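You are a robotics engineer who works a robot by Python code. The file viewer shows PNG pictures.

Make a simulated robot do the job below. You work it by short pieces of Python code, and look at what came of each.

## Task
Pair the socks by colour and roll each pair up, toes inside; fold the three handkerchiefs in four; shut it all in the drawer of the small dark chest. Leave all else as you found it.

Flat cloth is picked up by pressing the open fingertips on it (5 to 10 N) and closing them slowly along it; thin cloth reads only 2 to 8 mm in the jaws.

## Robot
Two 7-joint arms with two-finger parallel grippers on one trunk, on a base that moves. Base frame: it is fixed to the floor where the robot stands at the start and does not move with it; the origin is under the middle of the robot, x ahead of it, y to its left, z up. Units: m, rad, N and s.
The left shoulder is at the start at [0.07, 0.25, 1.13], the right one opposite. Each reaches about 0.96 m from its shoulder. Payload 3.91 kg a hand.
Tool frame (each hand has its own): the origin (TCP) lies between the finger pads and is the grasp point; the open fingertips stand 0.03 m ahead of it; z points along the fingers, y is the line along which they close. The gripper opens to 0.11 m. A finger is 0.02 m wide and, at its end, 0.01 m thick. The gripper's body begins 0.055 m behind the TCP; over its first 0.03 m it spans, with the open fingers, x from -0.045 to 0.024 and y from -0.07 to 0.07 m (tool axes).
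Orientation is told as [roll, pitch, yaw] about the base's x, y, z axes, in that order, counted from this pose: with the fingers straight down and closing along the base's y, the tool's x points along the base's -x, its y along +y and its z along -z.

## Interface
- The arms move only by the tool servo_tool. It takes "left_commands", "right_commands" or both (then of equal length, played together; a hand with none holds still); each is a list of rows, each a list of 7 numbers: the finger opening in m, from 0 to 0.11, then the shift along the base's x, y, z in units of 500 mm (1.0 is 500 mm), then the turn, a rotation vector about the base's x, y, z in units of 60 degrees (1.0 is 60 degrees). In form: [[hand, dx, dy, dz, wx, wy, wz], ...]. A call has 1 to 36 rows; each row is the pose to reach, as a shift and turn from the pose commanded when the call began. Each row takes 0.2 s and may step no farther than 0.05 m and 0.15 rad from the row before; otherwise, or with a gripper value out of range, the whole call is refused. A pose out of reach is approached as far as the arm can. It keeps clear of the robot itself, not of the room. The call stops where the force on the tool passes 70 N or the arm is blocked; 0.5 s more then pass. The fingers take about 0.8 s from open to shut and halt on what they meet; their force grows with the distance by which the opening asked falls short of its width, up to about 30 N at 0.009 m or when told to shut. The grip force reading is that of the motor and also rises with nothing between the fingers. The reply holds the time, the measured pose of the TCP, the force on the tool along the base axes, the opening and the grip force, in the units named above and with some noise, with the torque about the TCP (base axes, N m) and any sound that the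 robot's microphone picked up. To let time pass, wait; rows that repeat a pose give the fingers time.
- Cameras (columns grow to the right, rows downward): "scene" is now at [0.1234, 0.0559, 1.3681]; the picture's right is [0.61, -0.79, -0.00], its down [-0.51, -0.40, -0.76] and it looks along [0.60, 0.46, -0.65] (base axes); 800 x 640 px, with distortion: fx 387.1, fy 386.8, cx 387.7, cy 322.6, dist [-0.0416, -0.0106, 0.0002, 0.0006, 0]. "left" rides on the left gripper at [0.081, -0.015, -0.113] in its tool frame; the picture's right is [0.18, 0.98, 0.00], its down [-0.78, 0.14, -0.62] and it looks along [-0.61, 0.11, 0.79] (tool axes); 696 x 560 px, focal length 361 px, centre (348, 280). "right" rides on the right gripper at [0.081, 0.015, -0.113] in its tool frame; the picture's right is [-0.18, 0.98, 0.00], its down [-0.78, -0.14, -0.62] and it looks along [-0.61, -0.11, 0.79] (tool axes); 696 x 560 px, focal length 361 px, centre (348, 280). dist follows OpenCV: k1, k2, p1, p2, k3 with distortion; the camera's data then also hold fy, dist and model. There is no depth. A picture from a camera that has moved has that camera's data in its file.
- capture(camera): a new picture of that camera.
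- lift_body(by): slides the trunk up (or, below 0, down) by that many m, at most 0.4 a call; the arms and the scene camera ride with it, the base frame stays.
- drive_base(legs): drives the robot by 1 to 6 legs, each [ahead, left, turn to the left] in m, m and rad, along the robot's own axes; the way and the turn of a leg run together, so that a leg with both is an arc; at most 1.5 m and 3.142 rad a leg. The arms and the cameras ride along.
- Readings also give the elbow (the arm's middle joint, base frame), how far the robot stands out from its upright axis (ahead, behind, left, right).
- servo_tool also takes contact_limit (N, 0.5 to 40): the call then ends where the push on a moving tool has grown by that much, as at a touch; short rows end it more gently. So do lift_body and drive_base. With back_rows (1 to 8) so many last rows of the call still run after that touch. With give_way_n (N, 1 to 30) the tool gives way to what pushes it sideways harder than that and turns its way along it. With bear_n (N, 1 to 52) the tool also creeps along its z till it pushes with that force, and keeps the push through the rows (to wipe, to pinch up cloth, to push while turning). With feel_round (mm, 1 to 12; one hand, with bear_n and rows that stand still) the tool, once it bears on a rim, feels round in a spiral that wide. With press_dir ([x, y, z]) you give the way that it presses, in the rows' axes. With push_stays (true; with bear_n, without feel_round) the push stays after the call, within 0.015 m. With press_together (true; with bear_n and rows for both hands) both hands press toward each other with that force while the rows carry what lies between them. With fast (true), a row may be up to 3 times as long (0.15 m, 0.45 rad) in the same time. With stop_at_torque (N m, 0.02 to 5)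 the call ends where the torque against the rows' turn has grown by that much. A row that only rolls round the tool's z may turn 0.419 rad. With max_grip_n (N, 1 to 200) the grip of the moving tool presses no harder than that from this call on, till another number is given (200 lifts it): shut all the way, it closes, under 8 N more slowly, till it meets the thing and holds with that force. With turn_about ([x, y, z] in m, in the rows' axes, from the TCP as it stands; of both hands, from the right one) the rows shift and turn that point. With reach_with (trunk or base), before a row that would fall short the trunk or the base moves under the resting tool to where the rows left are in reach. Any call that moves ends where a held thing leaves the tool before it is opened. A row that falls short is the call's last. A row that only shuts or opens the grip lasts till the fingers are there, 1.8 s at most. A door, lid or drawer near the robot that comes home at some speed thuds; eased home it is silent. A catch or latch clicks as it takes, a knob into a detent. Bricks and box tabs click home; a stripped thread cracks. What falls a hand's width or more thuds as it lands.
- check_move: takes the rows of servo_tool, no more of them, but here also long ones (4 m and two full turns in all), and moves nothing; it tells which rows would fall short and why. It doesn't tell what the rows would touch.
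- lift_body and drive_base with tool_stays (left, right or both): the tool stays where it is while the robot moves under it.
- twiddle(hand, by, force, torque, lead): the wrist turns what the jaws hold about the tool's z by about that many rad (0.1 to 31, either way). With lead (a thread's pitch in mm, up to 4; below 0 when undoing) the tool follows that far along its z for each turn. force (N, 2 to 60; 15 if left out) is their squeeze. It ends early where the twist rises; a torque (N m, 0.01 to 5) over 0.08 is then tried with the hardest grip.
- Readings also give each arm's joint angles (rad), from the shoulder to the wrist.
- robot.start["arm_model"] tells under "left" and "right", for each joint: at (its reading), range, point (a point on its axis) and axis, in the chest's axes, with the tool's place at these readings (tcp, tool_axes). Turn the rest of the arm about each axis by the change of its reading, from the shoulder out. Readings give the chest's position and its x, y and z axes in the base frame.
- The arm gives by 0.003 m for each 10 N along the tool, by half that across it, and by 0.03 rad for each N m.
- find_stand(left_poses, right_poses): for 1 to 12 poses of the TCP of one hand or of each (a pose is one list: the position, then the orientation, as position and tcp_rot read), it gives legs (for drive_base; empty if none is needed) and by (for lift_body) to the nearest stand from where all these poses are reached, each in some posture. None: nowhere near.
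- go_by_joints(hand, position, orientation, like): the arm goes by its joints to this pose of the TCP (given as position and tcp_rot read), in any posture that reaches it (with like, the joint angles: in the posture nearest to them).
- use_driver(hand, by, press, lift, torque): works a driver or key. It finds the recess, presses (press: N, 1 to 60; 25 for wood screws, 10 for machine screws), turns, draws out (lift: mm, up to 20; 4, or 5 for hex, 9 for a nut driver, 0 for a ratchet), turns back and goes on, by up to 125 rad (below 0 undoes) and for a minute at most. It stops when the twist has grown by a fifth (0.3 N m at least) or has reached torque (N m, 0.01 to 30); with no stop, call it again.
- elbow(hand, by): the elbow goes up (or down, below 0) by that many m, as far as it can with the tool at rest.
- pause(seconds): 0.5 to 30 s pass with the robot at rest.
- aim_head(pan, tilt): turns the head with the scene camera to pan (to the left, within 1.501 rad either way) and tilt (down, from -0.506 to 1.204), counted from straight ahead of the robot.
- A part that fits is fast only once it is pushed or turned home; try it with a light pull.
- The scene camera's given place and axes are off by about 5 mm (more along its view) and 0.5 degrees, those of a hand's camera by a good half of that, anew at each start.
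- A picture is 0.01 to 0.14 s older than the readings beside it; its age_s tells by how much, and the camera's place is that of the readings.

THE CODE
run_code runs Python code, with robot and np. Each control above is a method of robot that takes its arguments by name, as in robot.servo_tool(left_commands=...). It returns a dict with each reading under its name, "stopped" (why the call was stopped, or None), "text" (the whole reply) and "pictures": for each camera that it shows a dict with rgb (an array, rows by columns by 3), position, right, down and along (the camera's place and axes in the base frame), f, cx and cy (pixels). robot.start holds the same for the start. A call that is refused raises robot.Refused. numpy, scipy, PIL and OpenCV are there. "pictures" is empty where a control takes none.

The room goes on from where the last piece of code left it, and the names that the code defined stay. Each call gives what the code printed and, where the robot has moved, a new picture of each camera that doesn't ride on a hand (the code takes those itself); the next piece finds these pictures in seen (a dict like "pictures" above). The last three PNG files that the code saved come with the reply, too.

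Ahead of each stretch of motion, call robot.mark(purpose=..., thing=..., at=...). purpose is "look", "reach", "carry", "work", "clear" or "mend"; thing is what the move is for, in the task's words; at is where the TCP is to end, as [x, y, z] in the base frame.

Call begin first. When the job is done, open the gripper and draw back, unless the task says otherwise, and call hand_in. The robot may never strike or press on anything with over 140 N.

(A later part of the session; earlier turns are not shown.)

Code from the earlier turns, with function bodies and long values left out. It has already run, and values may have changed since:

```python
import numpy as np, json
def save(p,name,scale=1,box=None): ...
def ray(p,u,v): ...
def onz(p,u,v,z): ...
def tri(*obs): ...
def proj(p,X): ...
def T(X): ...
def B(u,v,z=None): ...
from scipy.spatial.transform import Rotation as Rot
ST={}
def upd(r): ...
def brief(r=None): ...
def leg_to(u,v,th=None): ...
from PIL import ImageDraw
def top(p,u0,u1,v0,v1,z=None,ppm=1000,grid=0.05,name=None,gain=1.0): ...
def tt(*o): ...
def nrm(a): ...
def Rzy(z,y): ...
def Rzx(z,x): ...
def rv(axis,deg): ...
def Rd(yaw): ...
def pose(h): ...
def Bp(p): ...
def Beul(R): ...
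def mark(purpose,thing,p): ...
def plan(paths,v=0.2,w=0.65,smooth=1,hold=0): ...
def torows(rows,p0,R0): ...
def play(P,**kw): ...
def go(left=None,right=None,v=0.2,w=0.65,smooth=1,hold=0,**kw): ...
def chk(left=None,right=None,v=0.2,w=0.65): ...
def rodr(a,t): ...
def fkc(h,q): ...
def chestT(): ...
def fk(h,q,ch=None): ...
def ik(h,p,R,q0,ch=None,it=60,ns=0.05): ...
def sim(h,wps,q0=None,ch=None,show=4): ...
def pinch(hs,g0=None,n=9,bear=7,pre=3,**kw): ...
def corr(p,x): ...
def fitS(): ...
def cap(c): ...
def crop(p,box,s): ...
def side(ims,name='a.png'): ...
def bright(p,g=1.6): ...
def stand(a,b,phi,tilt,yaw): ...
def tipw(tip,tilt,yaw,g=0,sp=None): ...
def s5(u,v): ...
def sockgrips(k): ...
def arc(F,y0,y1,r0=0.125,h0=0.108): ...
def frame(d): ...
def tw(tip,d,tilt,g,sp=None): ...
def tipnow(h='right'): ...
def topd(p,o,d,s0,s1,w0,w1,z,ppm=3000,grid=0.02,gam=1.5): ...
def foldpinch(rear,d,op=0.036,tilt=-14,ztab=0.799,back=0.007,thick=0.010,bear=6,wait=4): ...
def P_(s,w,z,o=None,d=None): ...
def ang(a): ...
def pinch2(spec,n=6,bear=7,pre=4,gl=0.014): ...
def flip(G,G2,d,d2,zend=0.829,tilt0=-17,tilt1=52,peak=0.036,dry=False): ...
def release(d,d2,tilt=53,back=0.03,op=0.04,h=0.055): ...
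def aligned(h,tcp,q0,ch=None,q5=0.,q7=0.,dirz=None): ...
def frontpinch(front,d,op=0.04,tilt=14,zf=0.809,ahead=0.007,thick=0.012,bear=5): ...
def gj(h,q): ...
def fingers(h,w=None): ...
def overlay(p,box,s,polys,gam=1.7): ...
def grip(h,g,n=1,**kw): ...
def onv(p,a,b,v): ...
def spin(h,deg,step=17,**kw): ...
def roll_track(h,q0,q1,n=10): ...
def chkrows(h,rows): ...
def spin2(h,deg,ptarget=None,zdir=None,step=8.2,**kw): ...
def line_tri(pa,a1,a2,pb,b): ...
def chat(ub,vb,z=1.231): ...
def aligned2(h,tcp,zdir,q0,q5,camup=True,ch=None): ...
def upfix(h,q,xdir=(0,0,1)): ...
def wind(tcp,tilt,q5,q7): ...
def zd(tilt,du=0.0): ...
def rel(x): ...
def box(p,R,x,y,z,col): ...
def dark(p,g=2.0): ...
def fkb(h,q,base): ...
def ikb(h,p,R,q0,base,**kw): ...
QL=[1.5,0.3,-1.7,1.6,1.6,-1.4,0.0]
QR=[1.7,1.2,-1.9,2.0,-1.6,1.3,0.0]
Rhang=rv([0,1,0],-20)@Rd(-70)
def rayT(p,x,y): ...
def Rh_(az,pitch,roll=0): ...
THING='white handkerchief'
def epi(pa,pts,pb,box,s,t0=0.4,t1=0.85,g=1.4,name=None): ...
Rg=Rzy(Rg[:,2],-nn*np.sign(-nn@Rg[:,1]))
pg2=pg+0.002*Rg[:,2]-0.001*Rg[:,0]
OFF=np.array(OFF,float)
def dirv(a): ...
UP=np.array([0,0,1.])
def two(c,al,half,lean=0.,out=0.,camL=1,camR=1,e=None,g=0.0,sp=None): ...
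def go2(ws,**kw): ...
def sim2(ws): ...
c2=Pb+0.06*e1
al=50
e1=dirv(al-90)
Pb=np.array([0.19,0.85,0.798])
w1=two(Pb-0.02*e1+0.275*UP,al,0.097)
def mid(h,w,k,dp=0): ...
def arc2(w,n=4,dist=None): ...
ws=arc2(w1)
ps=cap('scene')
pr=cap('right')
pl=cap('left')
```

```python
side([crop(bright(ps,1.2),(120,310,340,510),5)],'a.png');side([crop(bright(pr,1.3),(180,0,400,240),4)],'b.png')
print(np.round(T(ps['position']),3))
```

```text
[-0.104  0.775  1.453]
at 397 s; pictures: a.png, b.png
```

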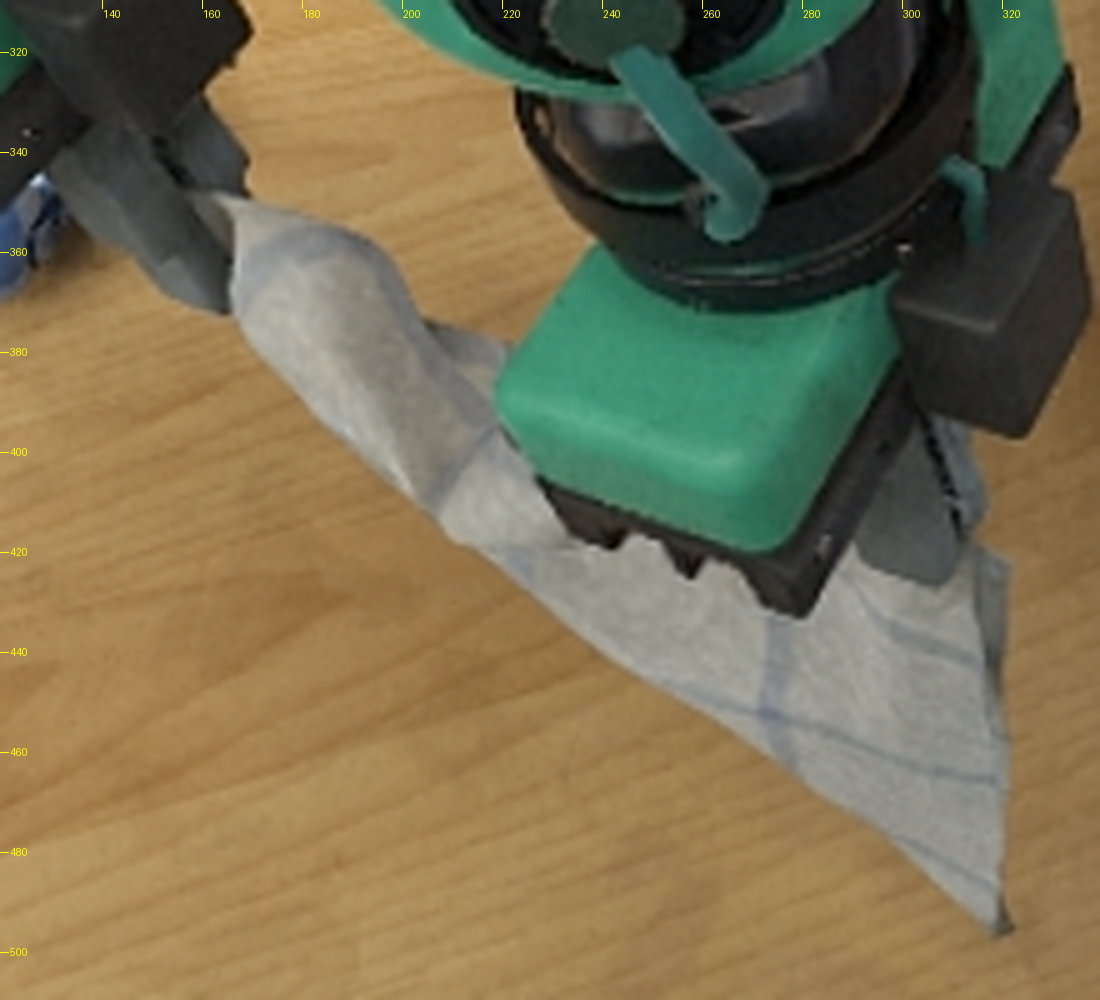

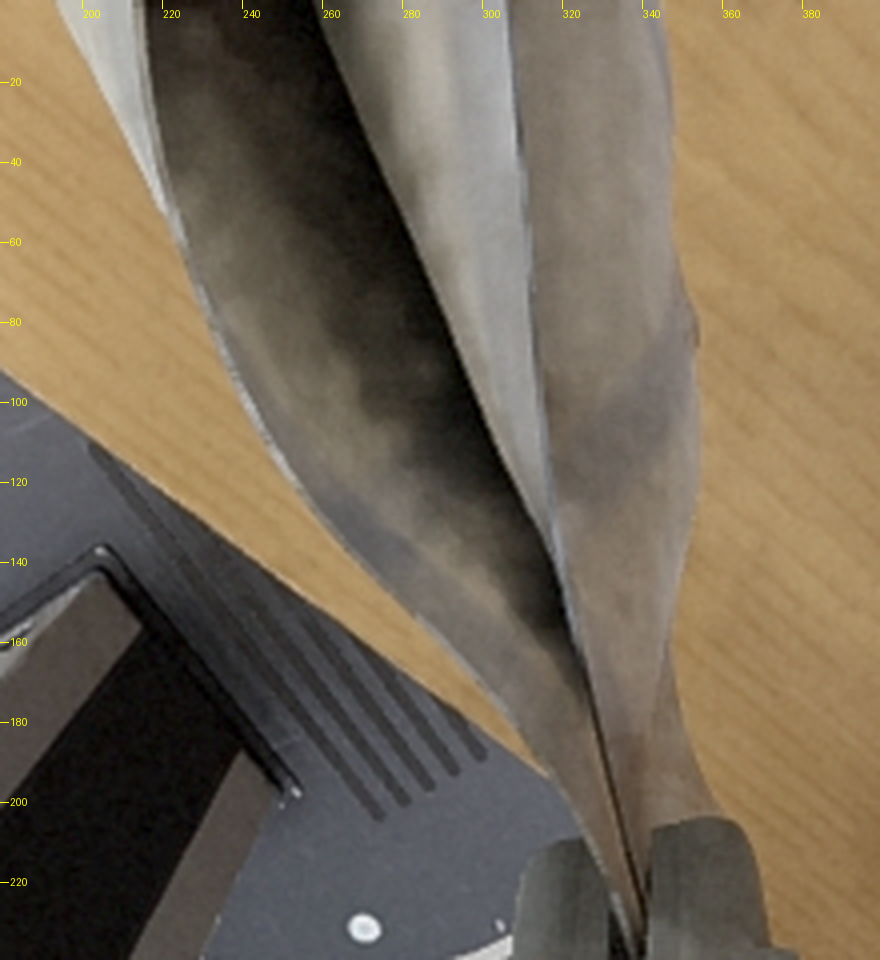

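```python
Q=rv(UP,-22);A1=np.array([0.27,0.88,1.165])
pL0=np.array([0.3021,0.824,1.257]);RL0=rv(UP,-20.3)@Rhang;A00=pL0+0.03*RL0[:,2]
w={'left':(A1+Q@(pL0-A00),Q@RL0,0.0),'right':(A1+Q@(pg2+0.001*UP-OFF-A00)+OFF,Q@Rg,0.0)}
ws=arc2(w,3);sim2(ws)
mark('mend',THING,w['right'][0])
r=go2(ws,v=0.15,w=0.65)
pg3,Rg3=w['right'][:2]
r=go(right=[(pg3,Rg3,0.03),(pg3-0.035*Rg3[:,2],Rg3,0.036)],v=0.08,smooth=0,hold=2)
brief()
ps=cap('scene');pr=cap('right');save(bright(pr,1.3),'b.png');side([crop(bright(ps,1.2),(160,230,380,460),4)],'a.png')
```

```text
left
   [0.26  0.932 1.137] q [ 1.74  1.18 -1.45  2.31  1.73 -1.63 -0.67] err 0.000 0.00 elb [0.2  1.31 1.26]
   [0.263 0.913 1.172] q [ 1.81  1.15 -1.42  2.31  1.73 -1.6  -0.53] err 0.000 0.00 elb [0.21 1.31 1.28]
   [0.262 0.887 1.193] q [ 1.85  1.11 -1.41  2.33  1.68 -1.55 -0.36] err 0.000 0.00 elb [0.22 1.29 1.29]
right
   [0.141 0.773 1.074] q [ 2.07  0.21 -1.97  2.15 -1.32  0.68  0.43] err 0.000 0.00 elb [0.05 0.38 1.42]
   [0.182 0.77  1.039] q [ 1.71  0.41 -1.89  2.08 -1.4   0.47  0.01] err 0.000 0.00 elb [0.05 0.3  1.28]
   [0.228 0.777 1.014] q [ 1.17  0.46 -1.5   1.85 -1.03  0.57 -0.83] err 0.000 0.00 elb [0.01 0.29 1.09]
t=401.7 stop=None base=[0.0374, 0.8489, 0.002] T=[-0.2339  0.8201] chestz=1.2314
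 left: T=[0.2618 0.8862 1.1931] rot=[0.321, -0.116, -1.63] F=[0.4, -0.7, -0.1] w=0.0021 g=29.0 q=[1.798, 1.096, -1.339, 2.335, 1.686, -1.588, -0.349] elb=[0.2202 1.2882 1.2809]
 right: T=[0.2256 0.7445 1.026 ] rot=[-0.433, 1.185, -1.749] F=[-0.2, -0.1, 0.5] w=0.0363 g=0.1 q=[1.206, 0.541, -1.504, 1.887, -0.944, 0.604, -0.895] elb=[-0.0107  0.2692  1.1071]
at 403 s; pictures: scene, b.png, a.png
```

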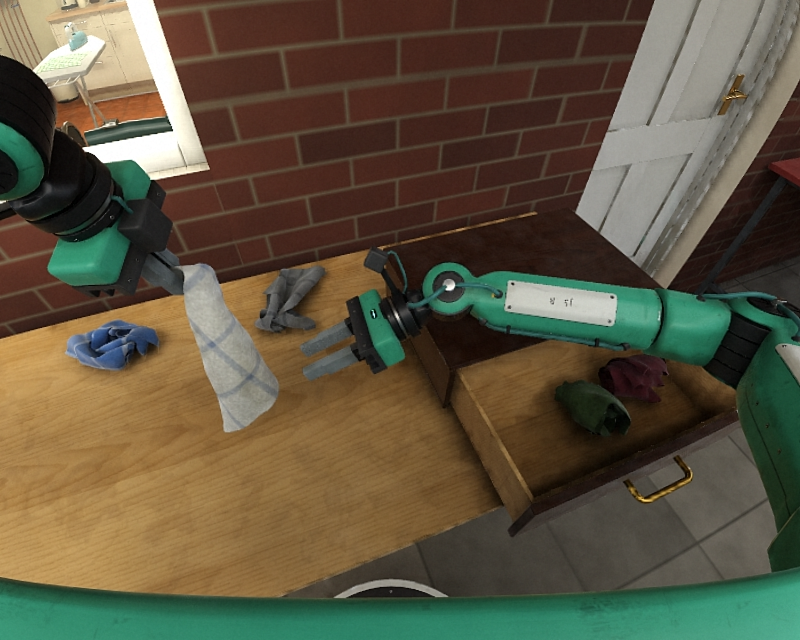

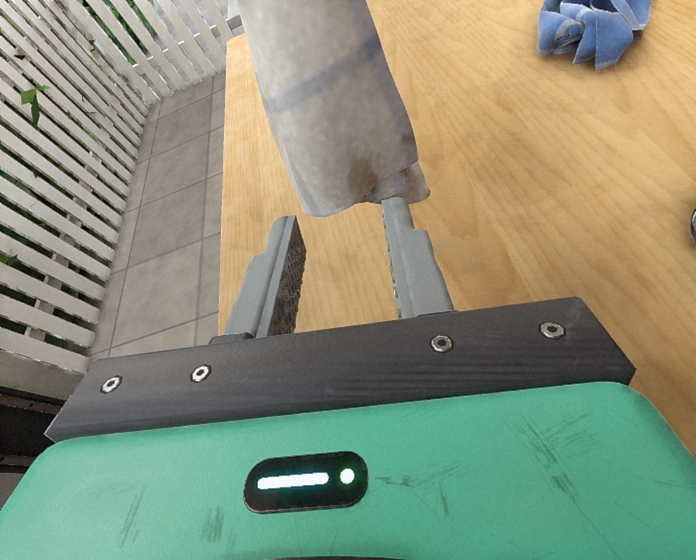

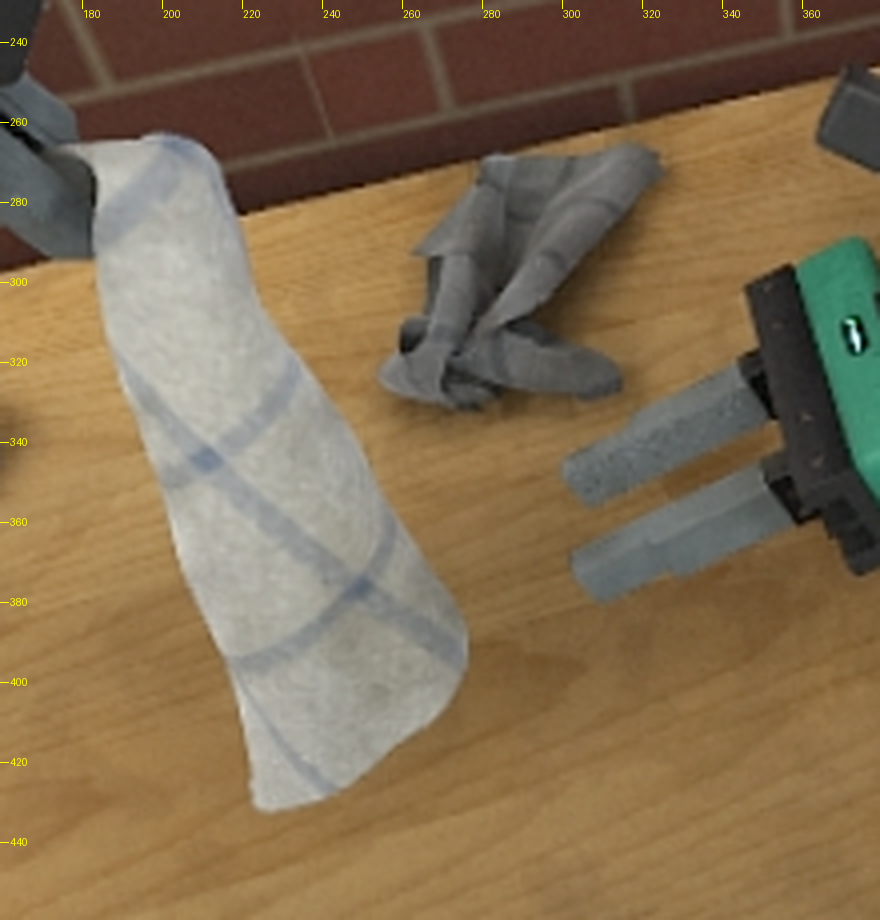

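```python
pl=cap('left')
side([crop(bright(pr,1.3),(240,0,460,240),4),crop(bright(pl,1.2),(130,0,430,330),2.9)],'a.png')
```

```text
at 404 s; pictures: a.png
```

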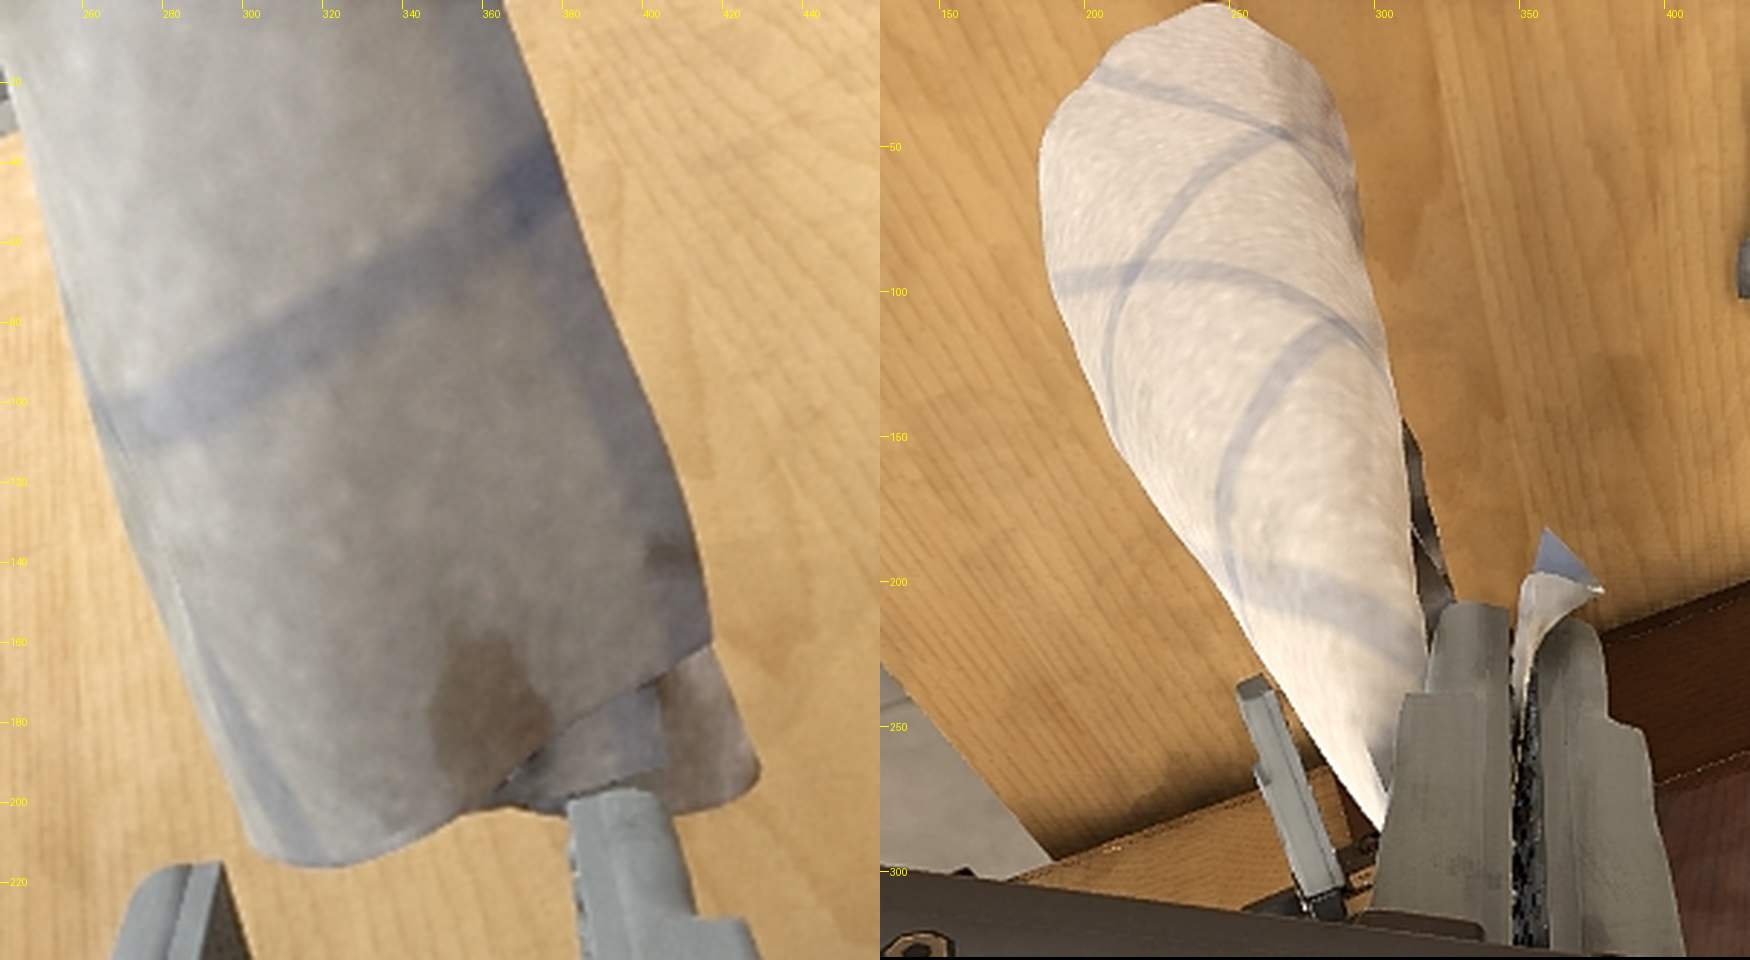

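```python
pL,RL=pose('left');pR,RR=pose('right');ax=np.array([0.255,0.835,0])
ws=[]
for k in (0.33,0.66,1):
    Q=rv(UP,-70*k);Q2=rv(UP,10*k);sh=np.array([0.02,0,0])*k
    ws.append({'left':(ax+Q@(pL-ax)+sh,Q@RL,0.0),'right':(ax+Q2@(pR-0.025*RR[:,2]*min(1,2*k)-ax)+sh,Q2@Rh_(86,20),0.03)})
sim2(ws)
r=go2(ws,v=0.12,w=0.5,hold=3)
brief()
ps=cap('scene');pr=cap('right');save(bright(pr,1.3),'b.png');side([crop(bright(ps,1.2),(160,230,380,460),4)],'a.png')
```

```text
left
   [0.288 0.879 1.193] q [ 1.75  1.11 -1.34  2.21  1.76 -1.51 -0.88] err 0.000 0.00 elb [0.22 1.29 1.27]
   [0.31  0.865 1.193] q [ 1.72  1.06 -1.34  2.07  1.86 -1.51 -1.36] err 0.000 0.00 elb [0.23 1.28 1.27]
   [0.325 0.846 1.193] q [ 1.69  0.97 -1.34  1.93  1.95 -1.57 -1.81] err 0.000 0.00 elb [0.25 1.25 1.27]
right
   [0.237 0.727 1.032] q [ 1.16  0.53 -1.41  1.81 -0.92  0.76 -1.12] err 0.000 0.00 elb [-0.01  0.27  1.09]
   [0.25  0.718 1.035] q [ 1.15  0.5  -1.37  1.73 -0.87  0.87 -1.19] err 0.000 0.00 elb [-0.01  0.28  1.09]
   [0.264 0.717 1.035] q [ 1.16  0.46 -1.35  1.64 -0.84  0.96 -1.25] err 0.000 0.00 elb [0.01 0.29 1.09]
t=407.9 stop=None base=[0.0374, 0.8489, 0.0] T=[-0.2339  0.8201] chestz=1.2308
 left: T=[0.3258 0.8459 1.1937] rot=[0.323, -0.114, -2.844] F=[0.6, -0.4, 0.0] w=0.0021 g=30.0 q=[1.66, 0.969, -1.286, 1.948, 1.939, -1.593, -1.78] elb=[0.2548 1.2457 1.2581]
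 right: T=[0.2642 0.7178 1.0346] rot=[-0.009, 1.22, -1.122] F=[-0.4, -0.2, 0.8] w=0.0303 g=0.0 q=[1.169, 0.469, -1.363, 1.663, -0.827, 0.953, -1.243] elb=[0.0052 0.29   1.092 ]
at 409 s; pictures: scene, b.png, a.png
```

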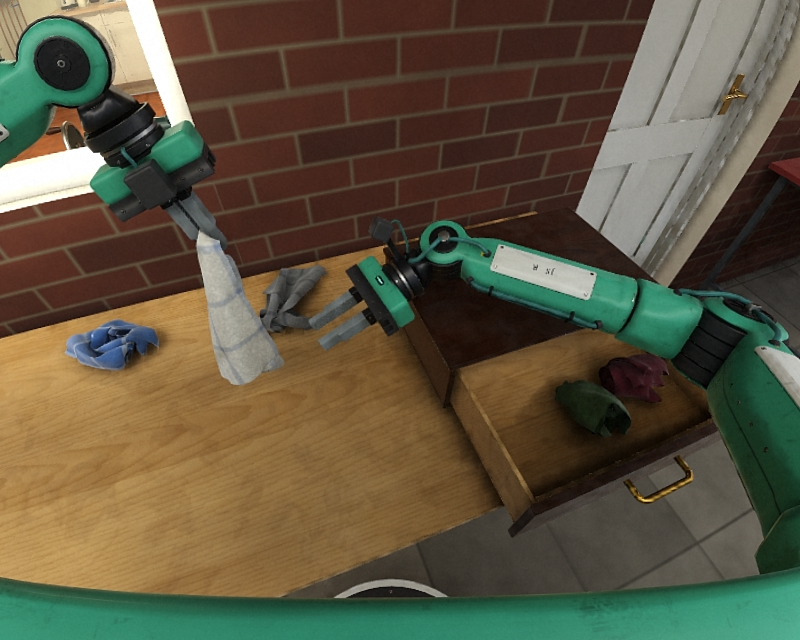

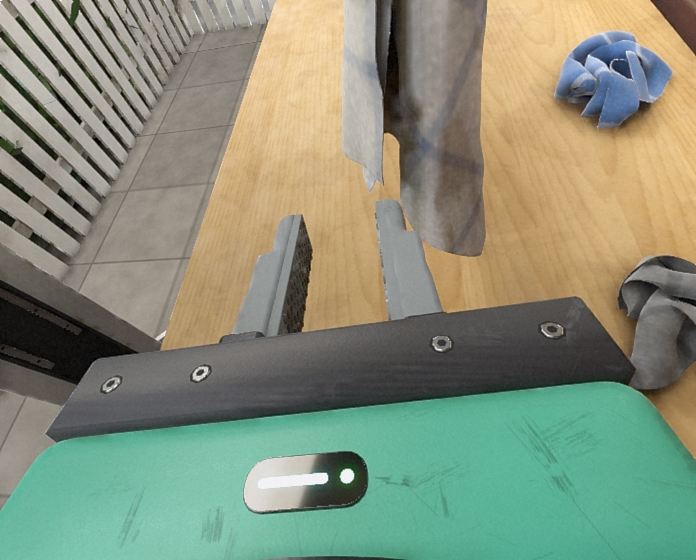

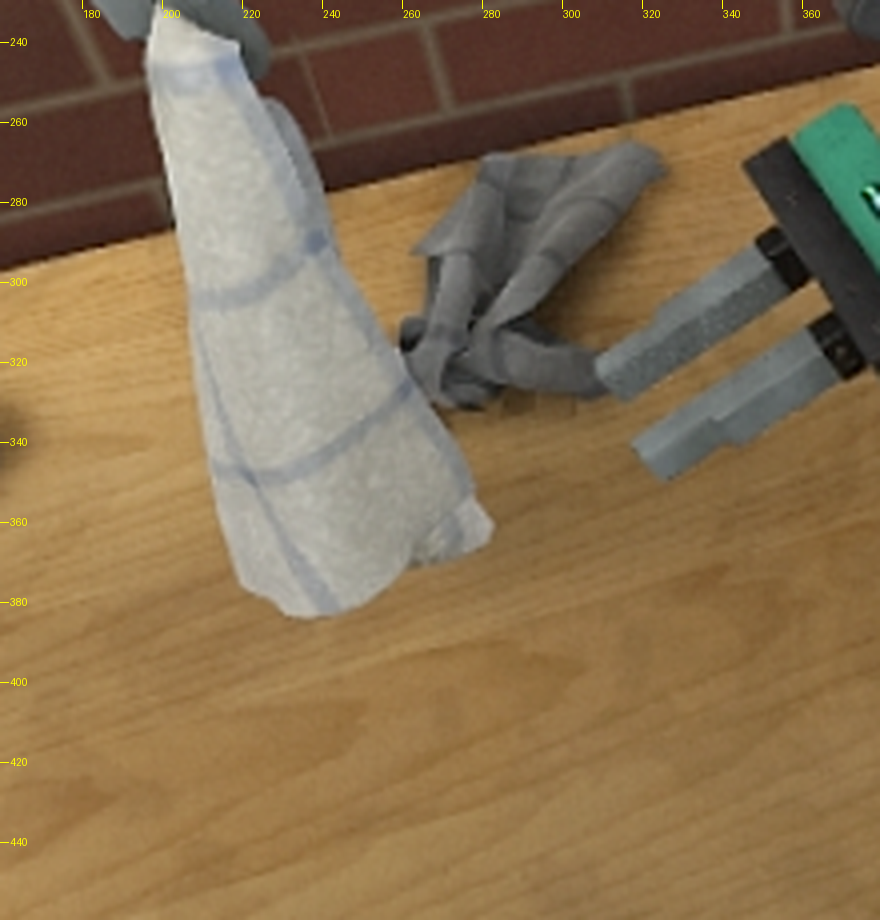

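```python
epi(ps,[(278,351),(282,361),(263,325)],pr,(320,0,500,270),4.5,t0=0.5,t1=0.8,name='a.png')
side([crop(bright(ps,1.2),(230,300,300,390),10)],'b.png')
```

```text
at 409 s; pictures: a.png, b.png
```

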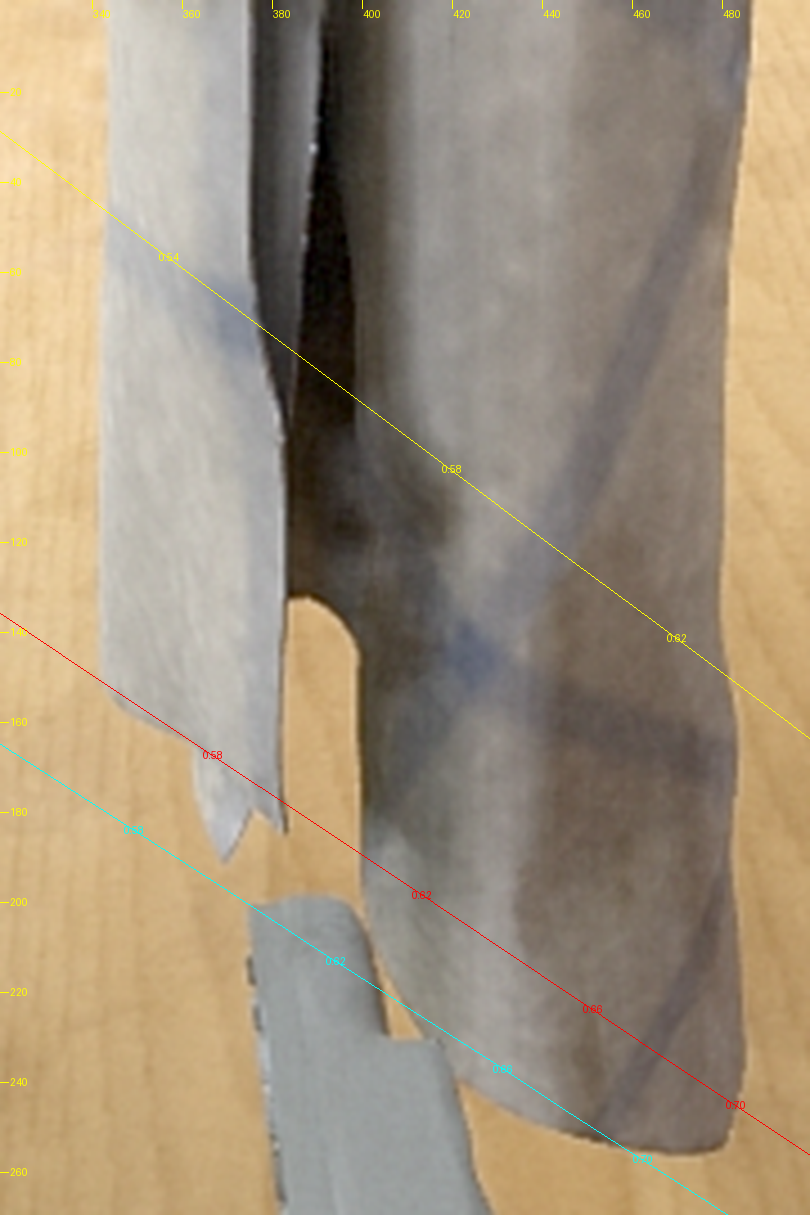

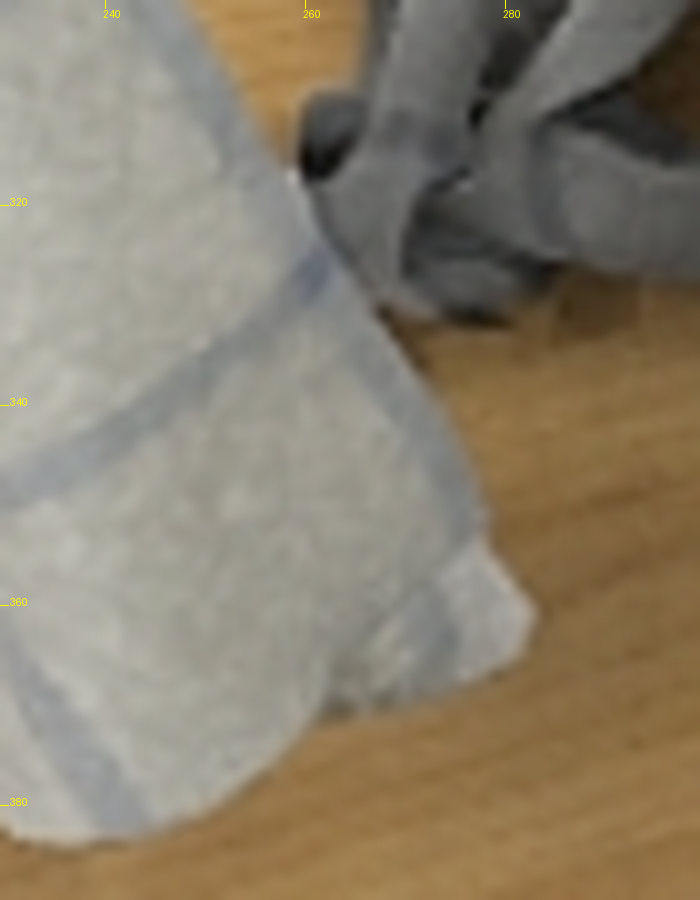

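```python
for nm,o in dict(B=((ps,278,353),(pr,382,185)),D=((ps,274,369),(pr,369,191)),cross=((ps,263,325),(pr,376,70)),Bhem=((ps,272,338),(pr,383,125)),BC1=((ps,268,361),(pr,375,179)),BC2=((ps,262,369),(pr,362,164)),BC3=((ps,248,381),(pr,343,156))).items():
    x,e=tt(*o);print(nm,np.round(x,4),e)
print(np.round(T(pr['position']),3),np.round(tipnow('right'),3))
```

```text
B [0.2773 0.8067 0.9913] [0.0008, 0.0008]
D [0.2662 0.8199 0.9728] [0.0004, 0.0004]
cross [0.2799 0.8132 1.056 ] [0.0002, 0.0002]
Bhem [0.2796 0.8087 1.0282] [0.002, 0.002]
BC1 [0.273  0.823  0.9831] [0.0024, 0.0024]
BC2 [0.2631 0.835  0.9841] [0.0003, 0.0003]
BC3 [0.2499 0.8559 0.9789] [0.0037, 0.0037]
[0.29  0.642 1.149] [0.261 0.746 1.024]
at 409 s; pictures: none, as the robot has not moved
```

```python
Bc=np.array([0.2773,0.8067,0.9913]);Rg=Rh_(102,14)
tip=Bc+0.011*Rg[:,2]+0.011*Rg[:,0]-0.005*Rg[:,1];pg=tip-0.03*Rg[:,2];print(np.round(pg,4),np.round(Rg,2))
mark('mend',THING,pg)
r=go(right=[(pg-0.018*Rg[:,2],Rg,0.02)],v=0.08,hold=2)
ps=cap('scene');pr=cap('right');side([crop(bright(pr,1.3),(270,60,470,290),4)],'a.png')
I=crop(bright(ps,1.2),(240,300,340,390),9);dr=ImageDraw.Draw(I)
def boxs(I,pic,box_,s,p,R,x,y,z,col):
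    import itertools
    dr=ImageDraw.Draw(I);C=[p+R@np.array(c) for c in itertools.product(x,y,z)];Q=s*(proj(pic,[B(*c) for c in C])-box_[:2]+0.5)
    for i in range(8):
        for b in(1,2,4):
            if not i&b: dr.line([tuple(Q[i]),tuple(Q[i|b])],fill=col)
pR,RR=pose('right')
for y in((-0.02,-0.01),(0.01,0.02)): boxs(I,ps,(240,300),9,pR,RR,(-0.01,0.01),y,(0,0.03),'yellow')
I.save('b.png');print(np.round(proj(pr,B(*Bc))),np.round(proj(ps,B(*Bc)),1))
```

```text
[0.2757 0.7902 1.0066] [[-0.05  0.98 -0.2 ]
 [ 0.24  0.21  0.95]
 [ 0.97  0.   -0.24]]
[[358. 239.]] [[278.6 353.6]]
at 411 s; pictures: scene, a.png, b.png
```

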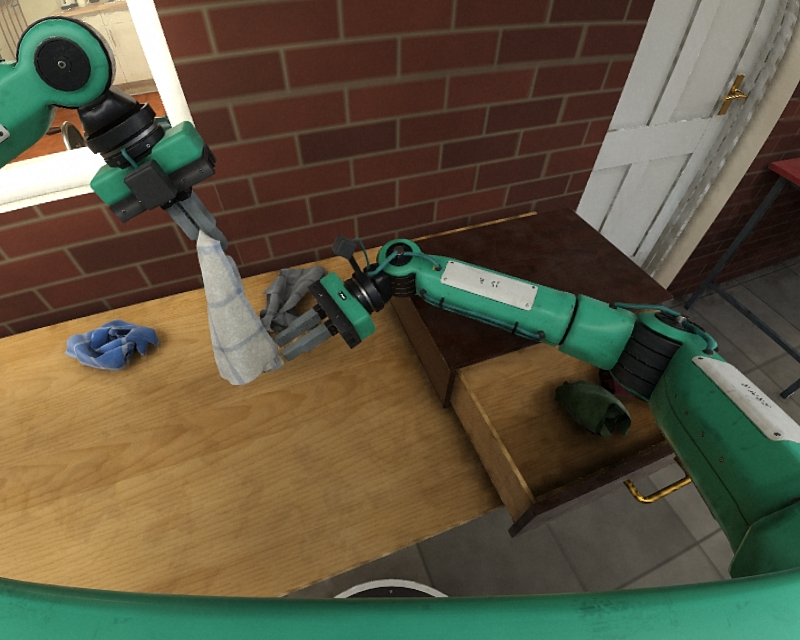

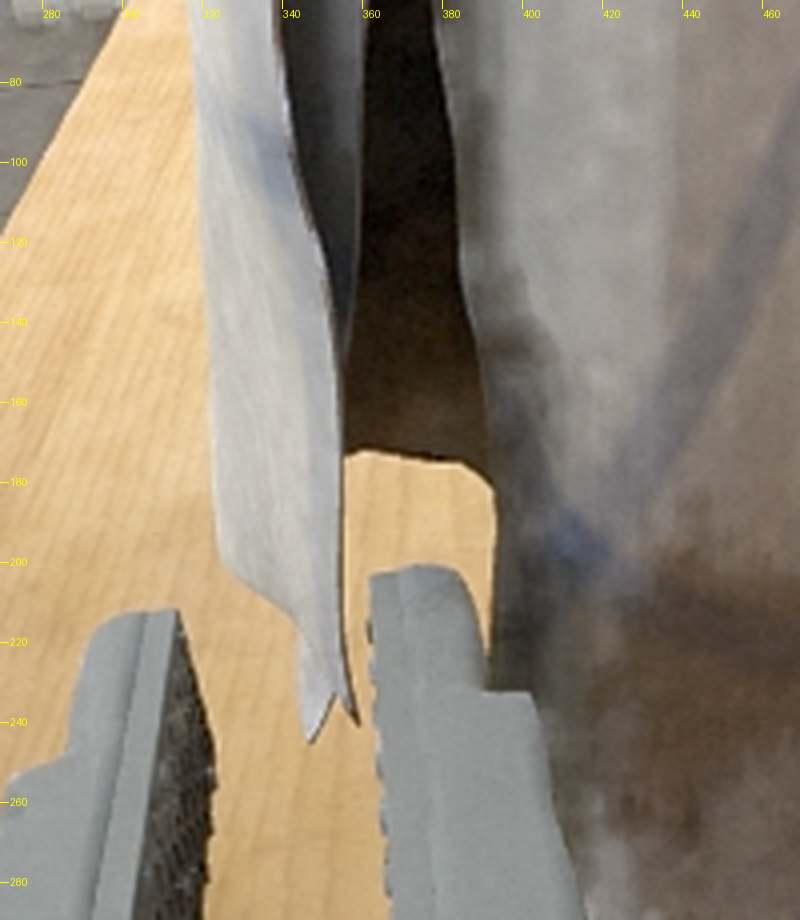

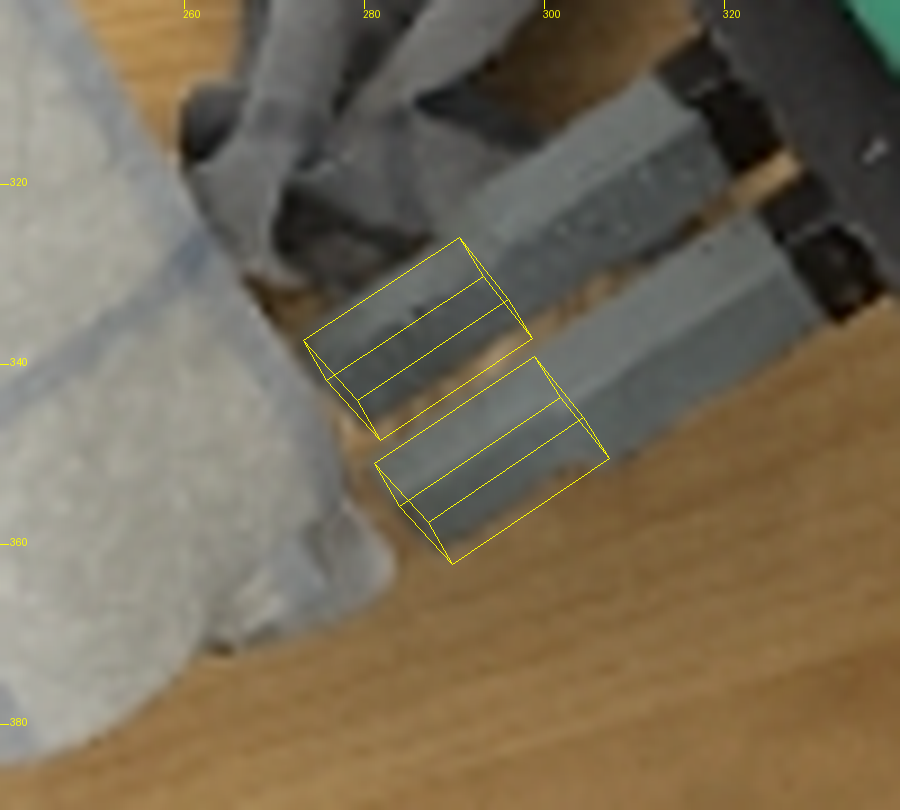

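```python
pg2=pg-0.001*Rg[:,2]+0.001*Rg[:,1]
P=plan({'right':[(pg2,Rg,0.02)]},v=0.05);l=P['right'][-1]
P['right']+=[(l[0],l[1],0.02)]+[(l[0]-0.001*Rg[:,1],l[1],0.0)]*4
r=play(P,max_grip_n=26)
print(ST['right_width'],ST['right_gripper_force'])
r=go(right=[(pg2-0.03*Rg[:,2]-0.02*Rg[:,1]+0.012*UP,Rg,0.0)],v=0.08,hold=1)
brief()
ps=cap('scene');pr=cap('right');side([crop(bright(pr,1.3),(240,0,540,290),3)],'a.png');side([crop(bright(ps,1.2),(160,210,380,440),4)],'b.png')
```

```text
0.0021 30.4
t=414.2 stop=None base=[0.0374, 0.8489, 0.002] T=[-0.2339  0.8201] chestz=1.2308
 left: T=[0.3257 0.8461 1.1936] rot=[0.323, -0.114, -2.844] F=[0.5, -0.3, 0.2] w=0.0021 g=30.4 q=[1.66, 0.969, -1.286, 1.948, 1.939, -1.593, -1.78] elb=[0.2548 1.2457 1.2581]
 right: T=[0.263  0.7566 1.0259] rot=[0.003, 1.32, -1.007] F=[0.1, -0.5, 0.4] w=0.0021 g=30.4 q=[1.107, 0.361, -1.337, 1.571, -0.764, 1.023, -1.353] elb=[0.0241 0.3269 1.0648]
at 414 s; pictures: scene, a.png, b.png
```

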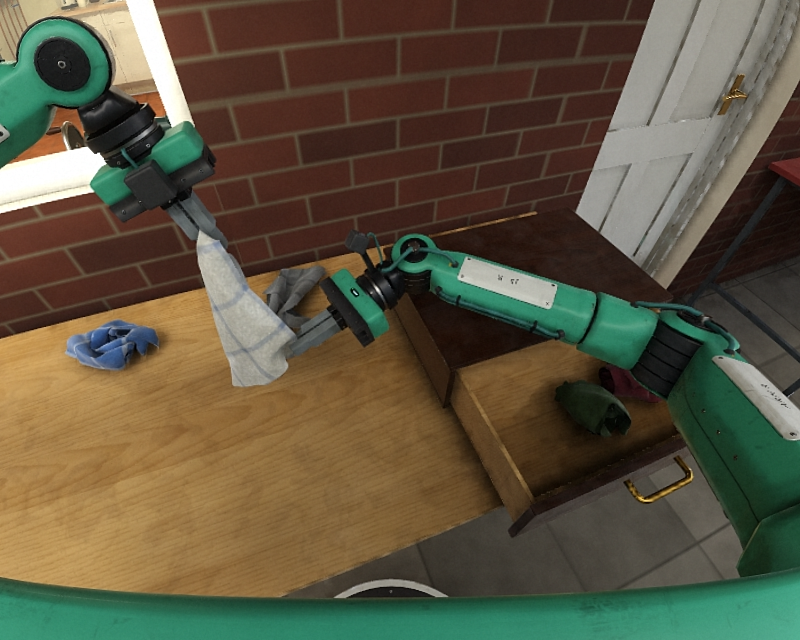

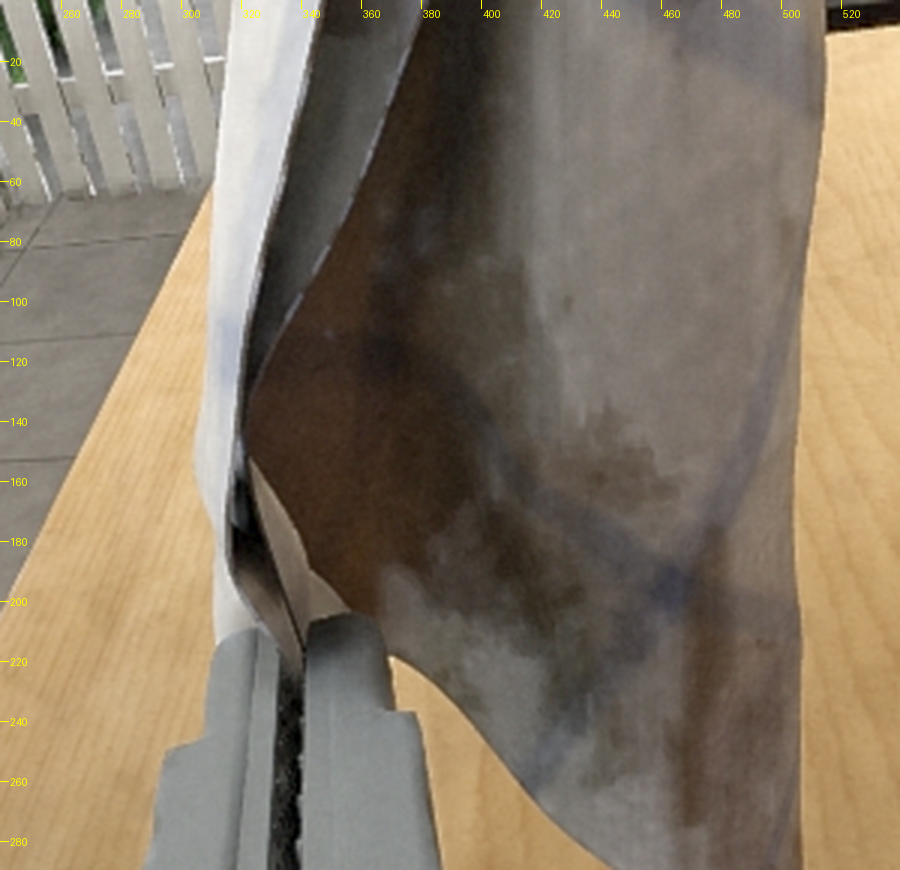

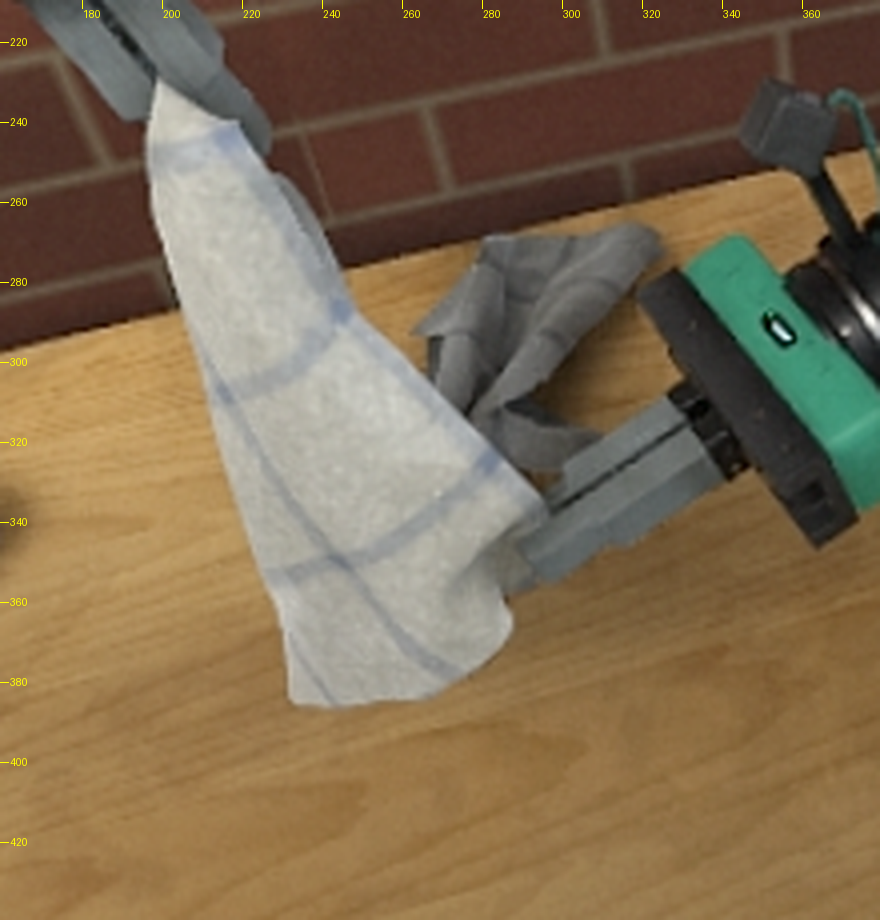

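```python
side([crop(bright(pr,1.5),(295,110,385,240),8),crop(bright(ps,1.2),(265,310,325,380),12)],'a.png')
```

```text
at 414 s; pictures: a.png
```

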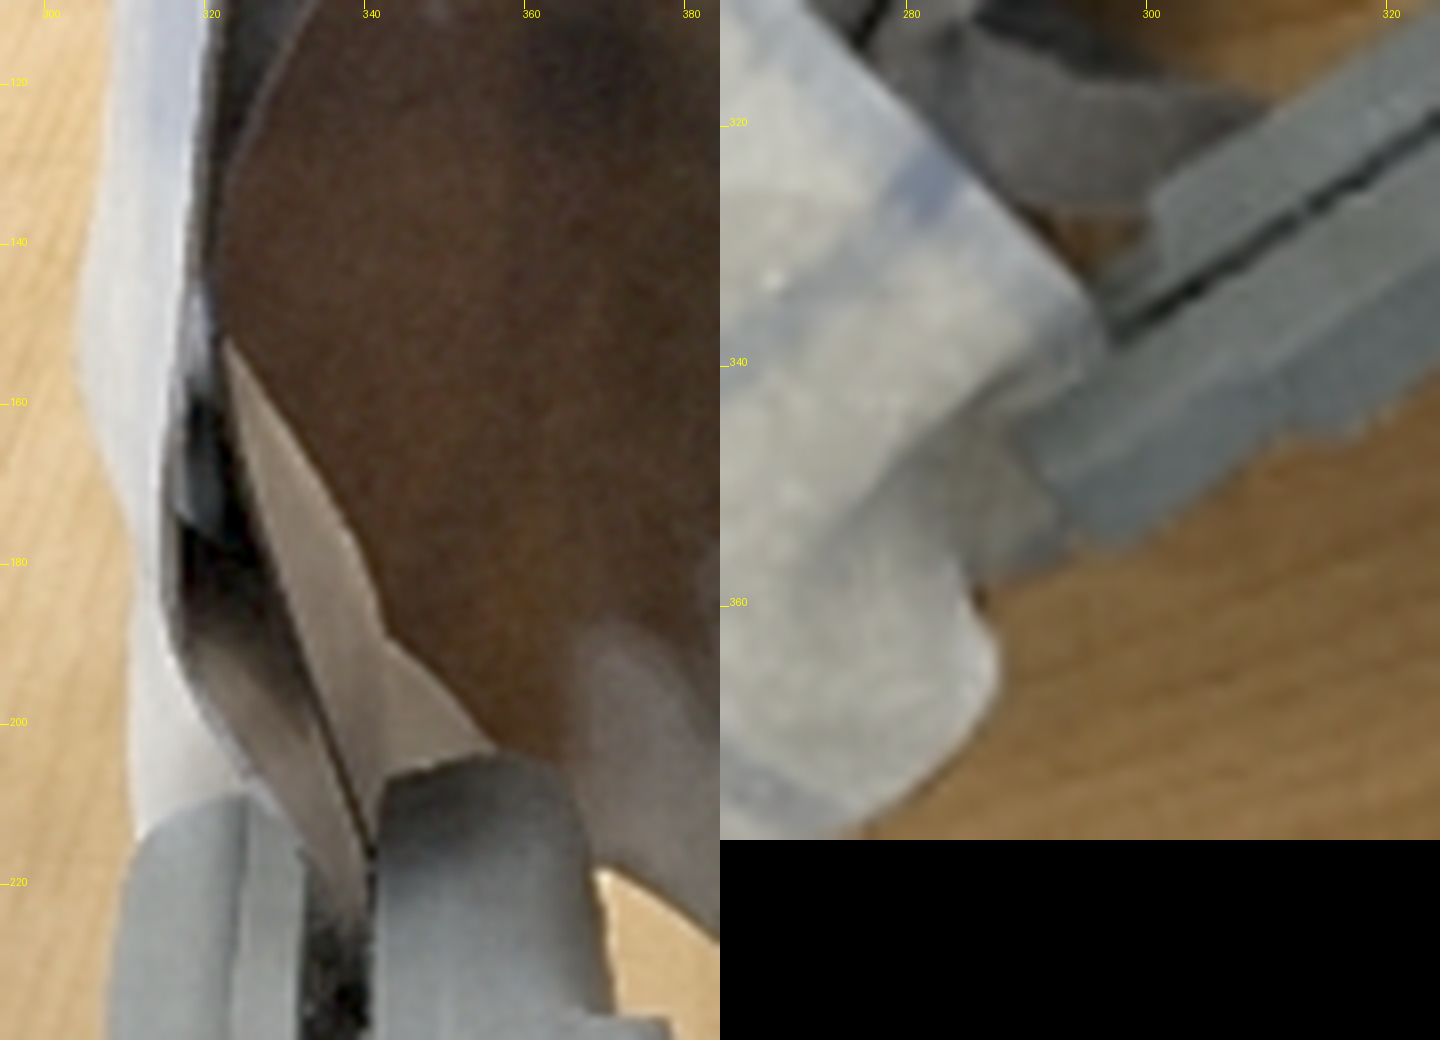

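```python
Rp_=Rh_(90,10);tR=np.array([0.25,0.775,1.075]);tL=tR+np.array([0,0.165,0.01])-OFF
w={'left':(tL+0.03*UP,Rd(-90),0.0),'right':(tR-0.03*Rp_[:,2],Rp_,0.0)}
ws=arc2(w,4);sim2(ws)
r=go2(ws,v=0.13,w=0.6,hold=2)
brief()
ps=cap('scene');pr=cap('right');side([crop(bright(pr,1.3),(200,0,540,290),3)],'a.png');side([crop(bright(ps,1.2),(90,240,380,470),4)],'b.png')
```

```text
left
   [0.311 0.877 1.182] q [ 1.71  1.06 -1.36  2.05  1.89 -1.58 -1.37] err 0.000 0.00 elb [0.23 1.27 1.27]
   [0.294 0.907 1.162] q [ 1.75  1.13 -1.43  2.15  1.83 -1.6  -0.96] err 0.000 0.00 elb [0.22 1.3  1.27]
   [0.276 0.929 1.137] q [ 1.77  1.17 -1.5   2.23  1.78 -1.62 -0.53] err 0.000 0.00 elb [0.21 1.31 1.27]
   [0.26  0.943 1.113] q [ 1.78  1.17 -1.57  2.28  1.75 -1.66 -0.1 ] err 0.000 0.00 elb [0.2  1.31 1.27]
right
   [0.257 0.748 1.031] q [ 1.09  0.4  -1.32  1.62 -0.77  0.97 -1.33] err 0.000 0.00 elb [0.01 0.31 1.06]
   [0.254 0.739 1.044] q [ 1.09  0.44 -1.31  1.67 -0.77  0.92 -1.3 ] err 0.000 0.00 elb [0.   0.3  1.06]
   [0.252 0.738 1.063] q [ 1.09  0.47 -1.29  1.72 -0.77  0.85 -1.25] err 0.000 0.00 elb [-0.    0.29  1.07]
   [0.25  0.745 1.08 ] q [ 1.11  0.47 -1.29  1.78 -0.79  0.77 -1.19] err 0.000 0.00 elb [-0.    0.29  1.07]
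t=417.9 stop=None base=[0.0374, 0.8489, 0.0] T=[-0.2339  0.8201] chestz=1.231
 left: T=[0.2606 0.9434 1.1127] rot=[-0.002, 0.002, -1.227] F=[0.4, -0.8, 0.1] w=0.0021 g=29.9 q=[1.703, 1.166, -1.484, 2.286, 1.745, -1.695, -0.093] elb=[0.2059 1.3072 1.2561]
 right: T=[0.2506 0.7458 1.0806] rot=[-0.009, 1.398, -1.218] F=[-0.3, -0.3, 0.7] w=0.0021 g=29.5 q=[1.124, 0.482, -1.307, 1.782, -0.766, 0.763, -1.204] elb=[-0.0035  0.289   1.0789]
at 419 s; pictures: scene, a.png, b.png
```

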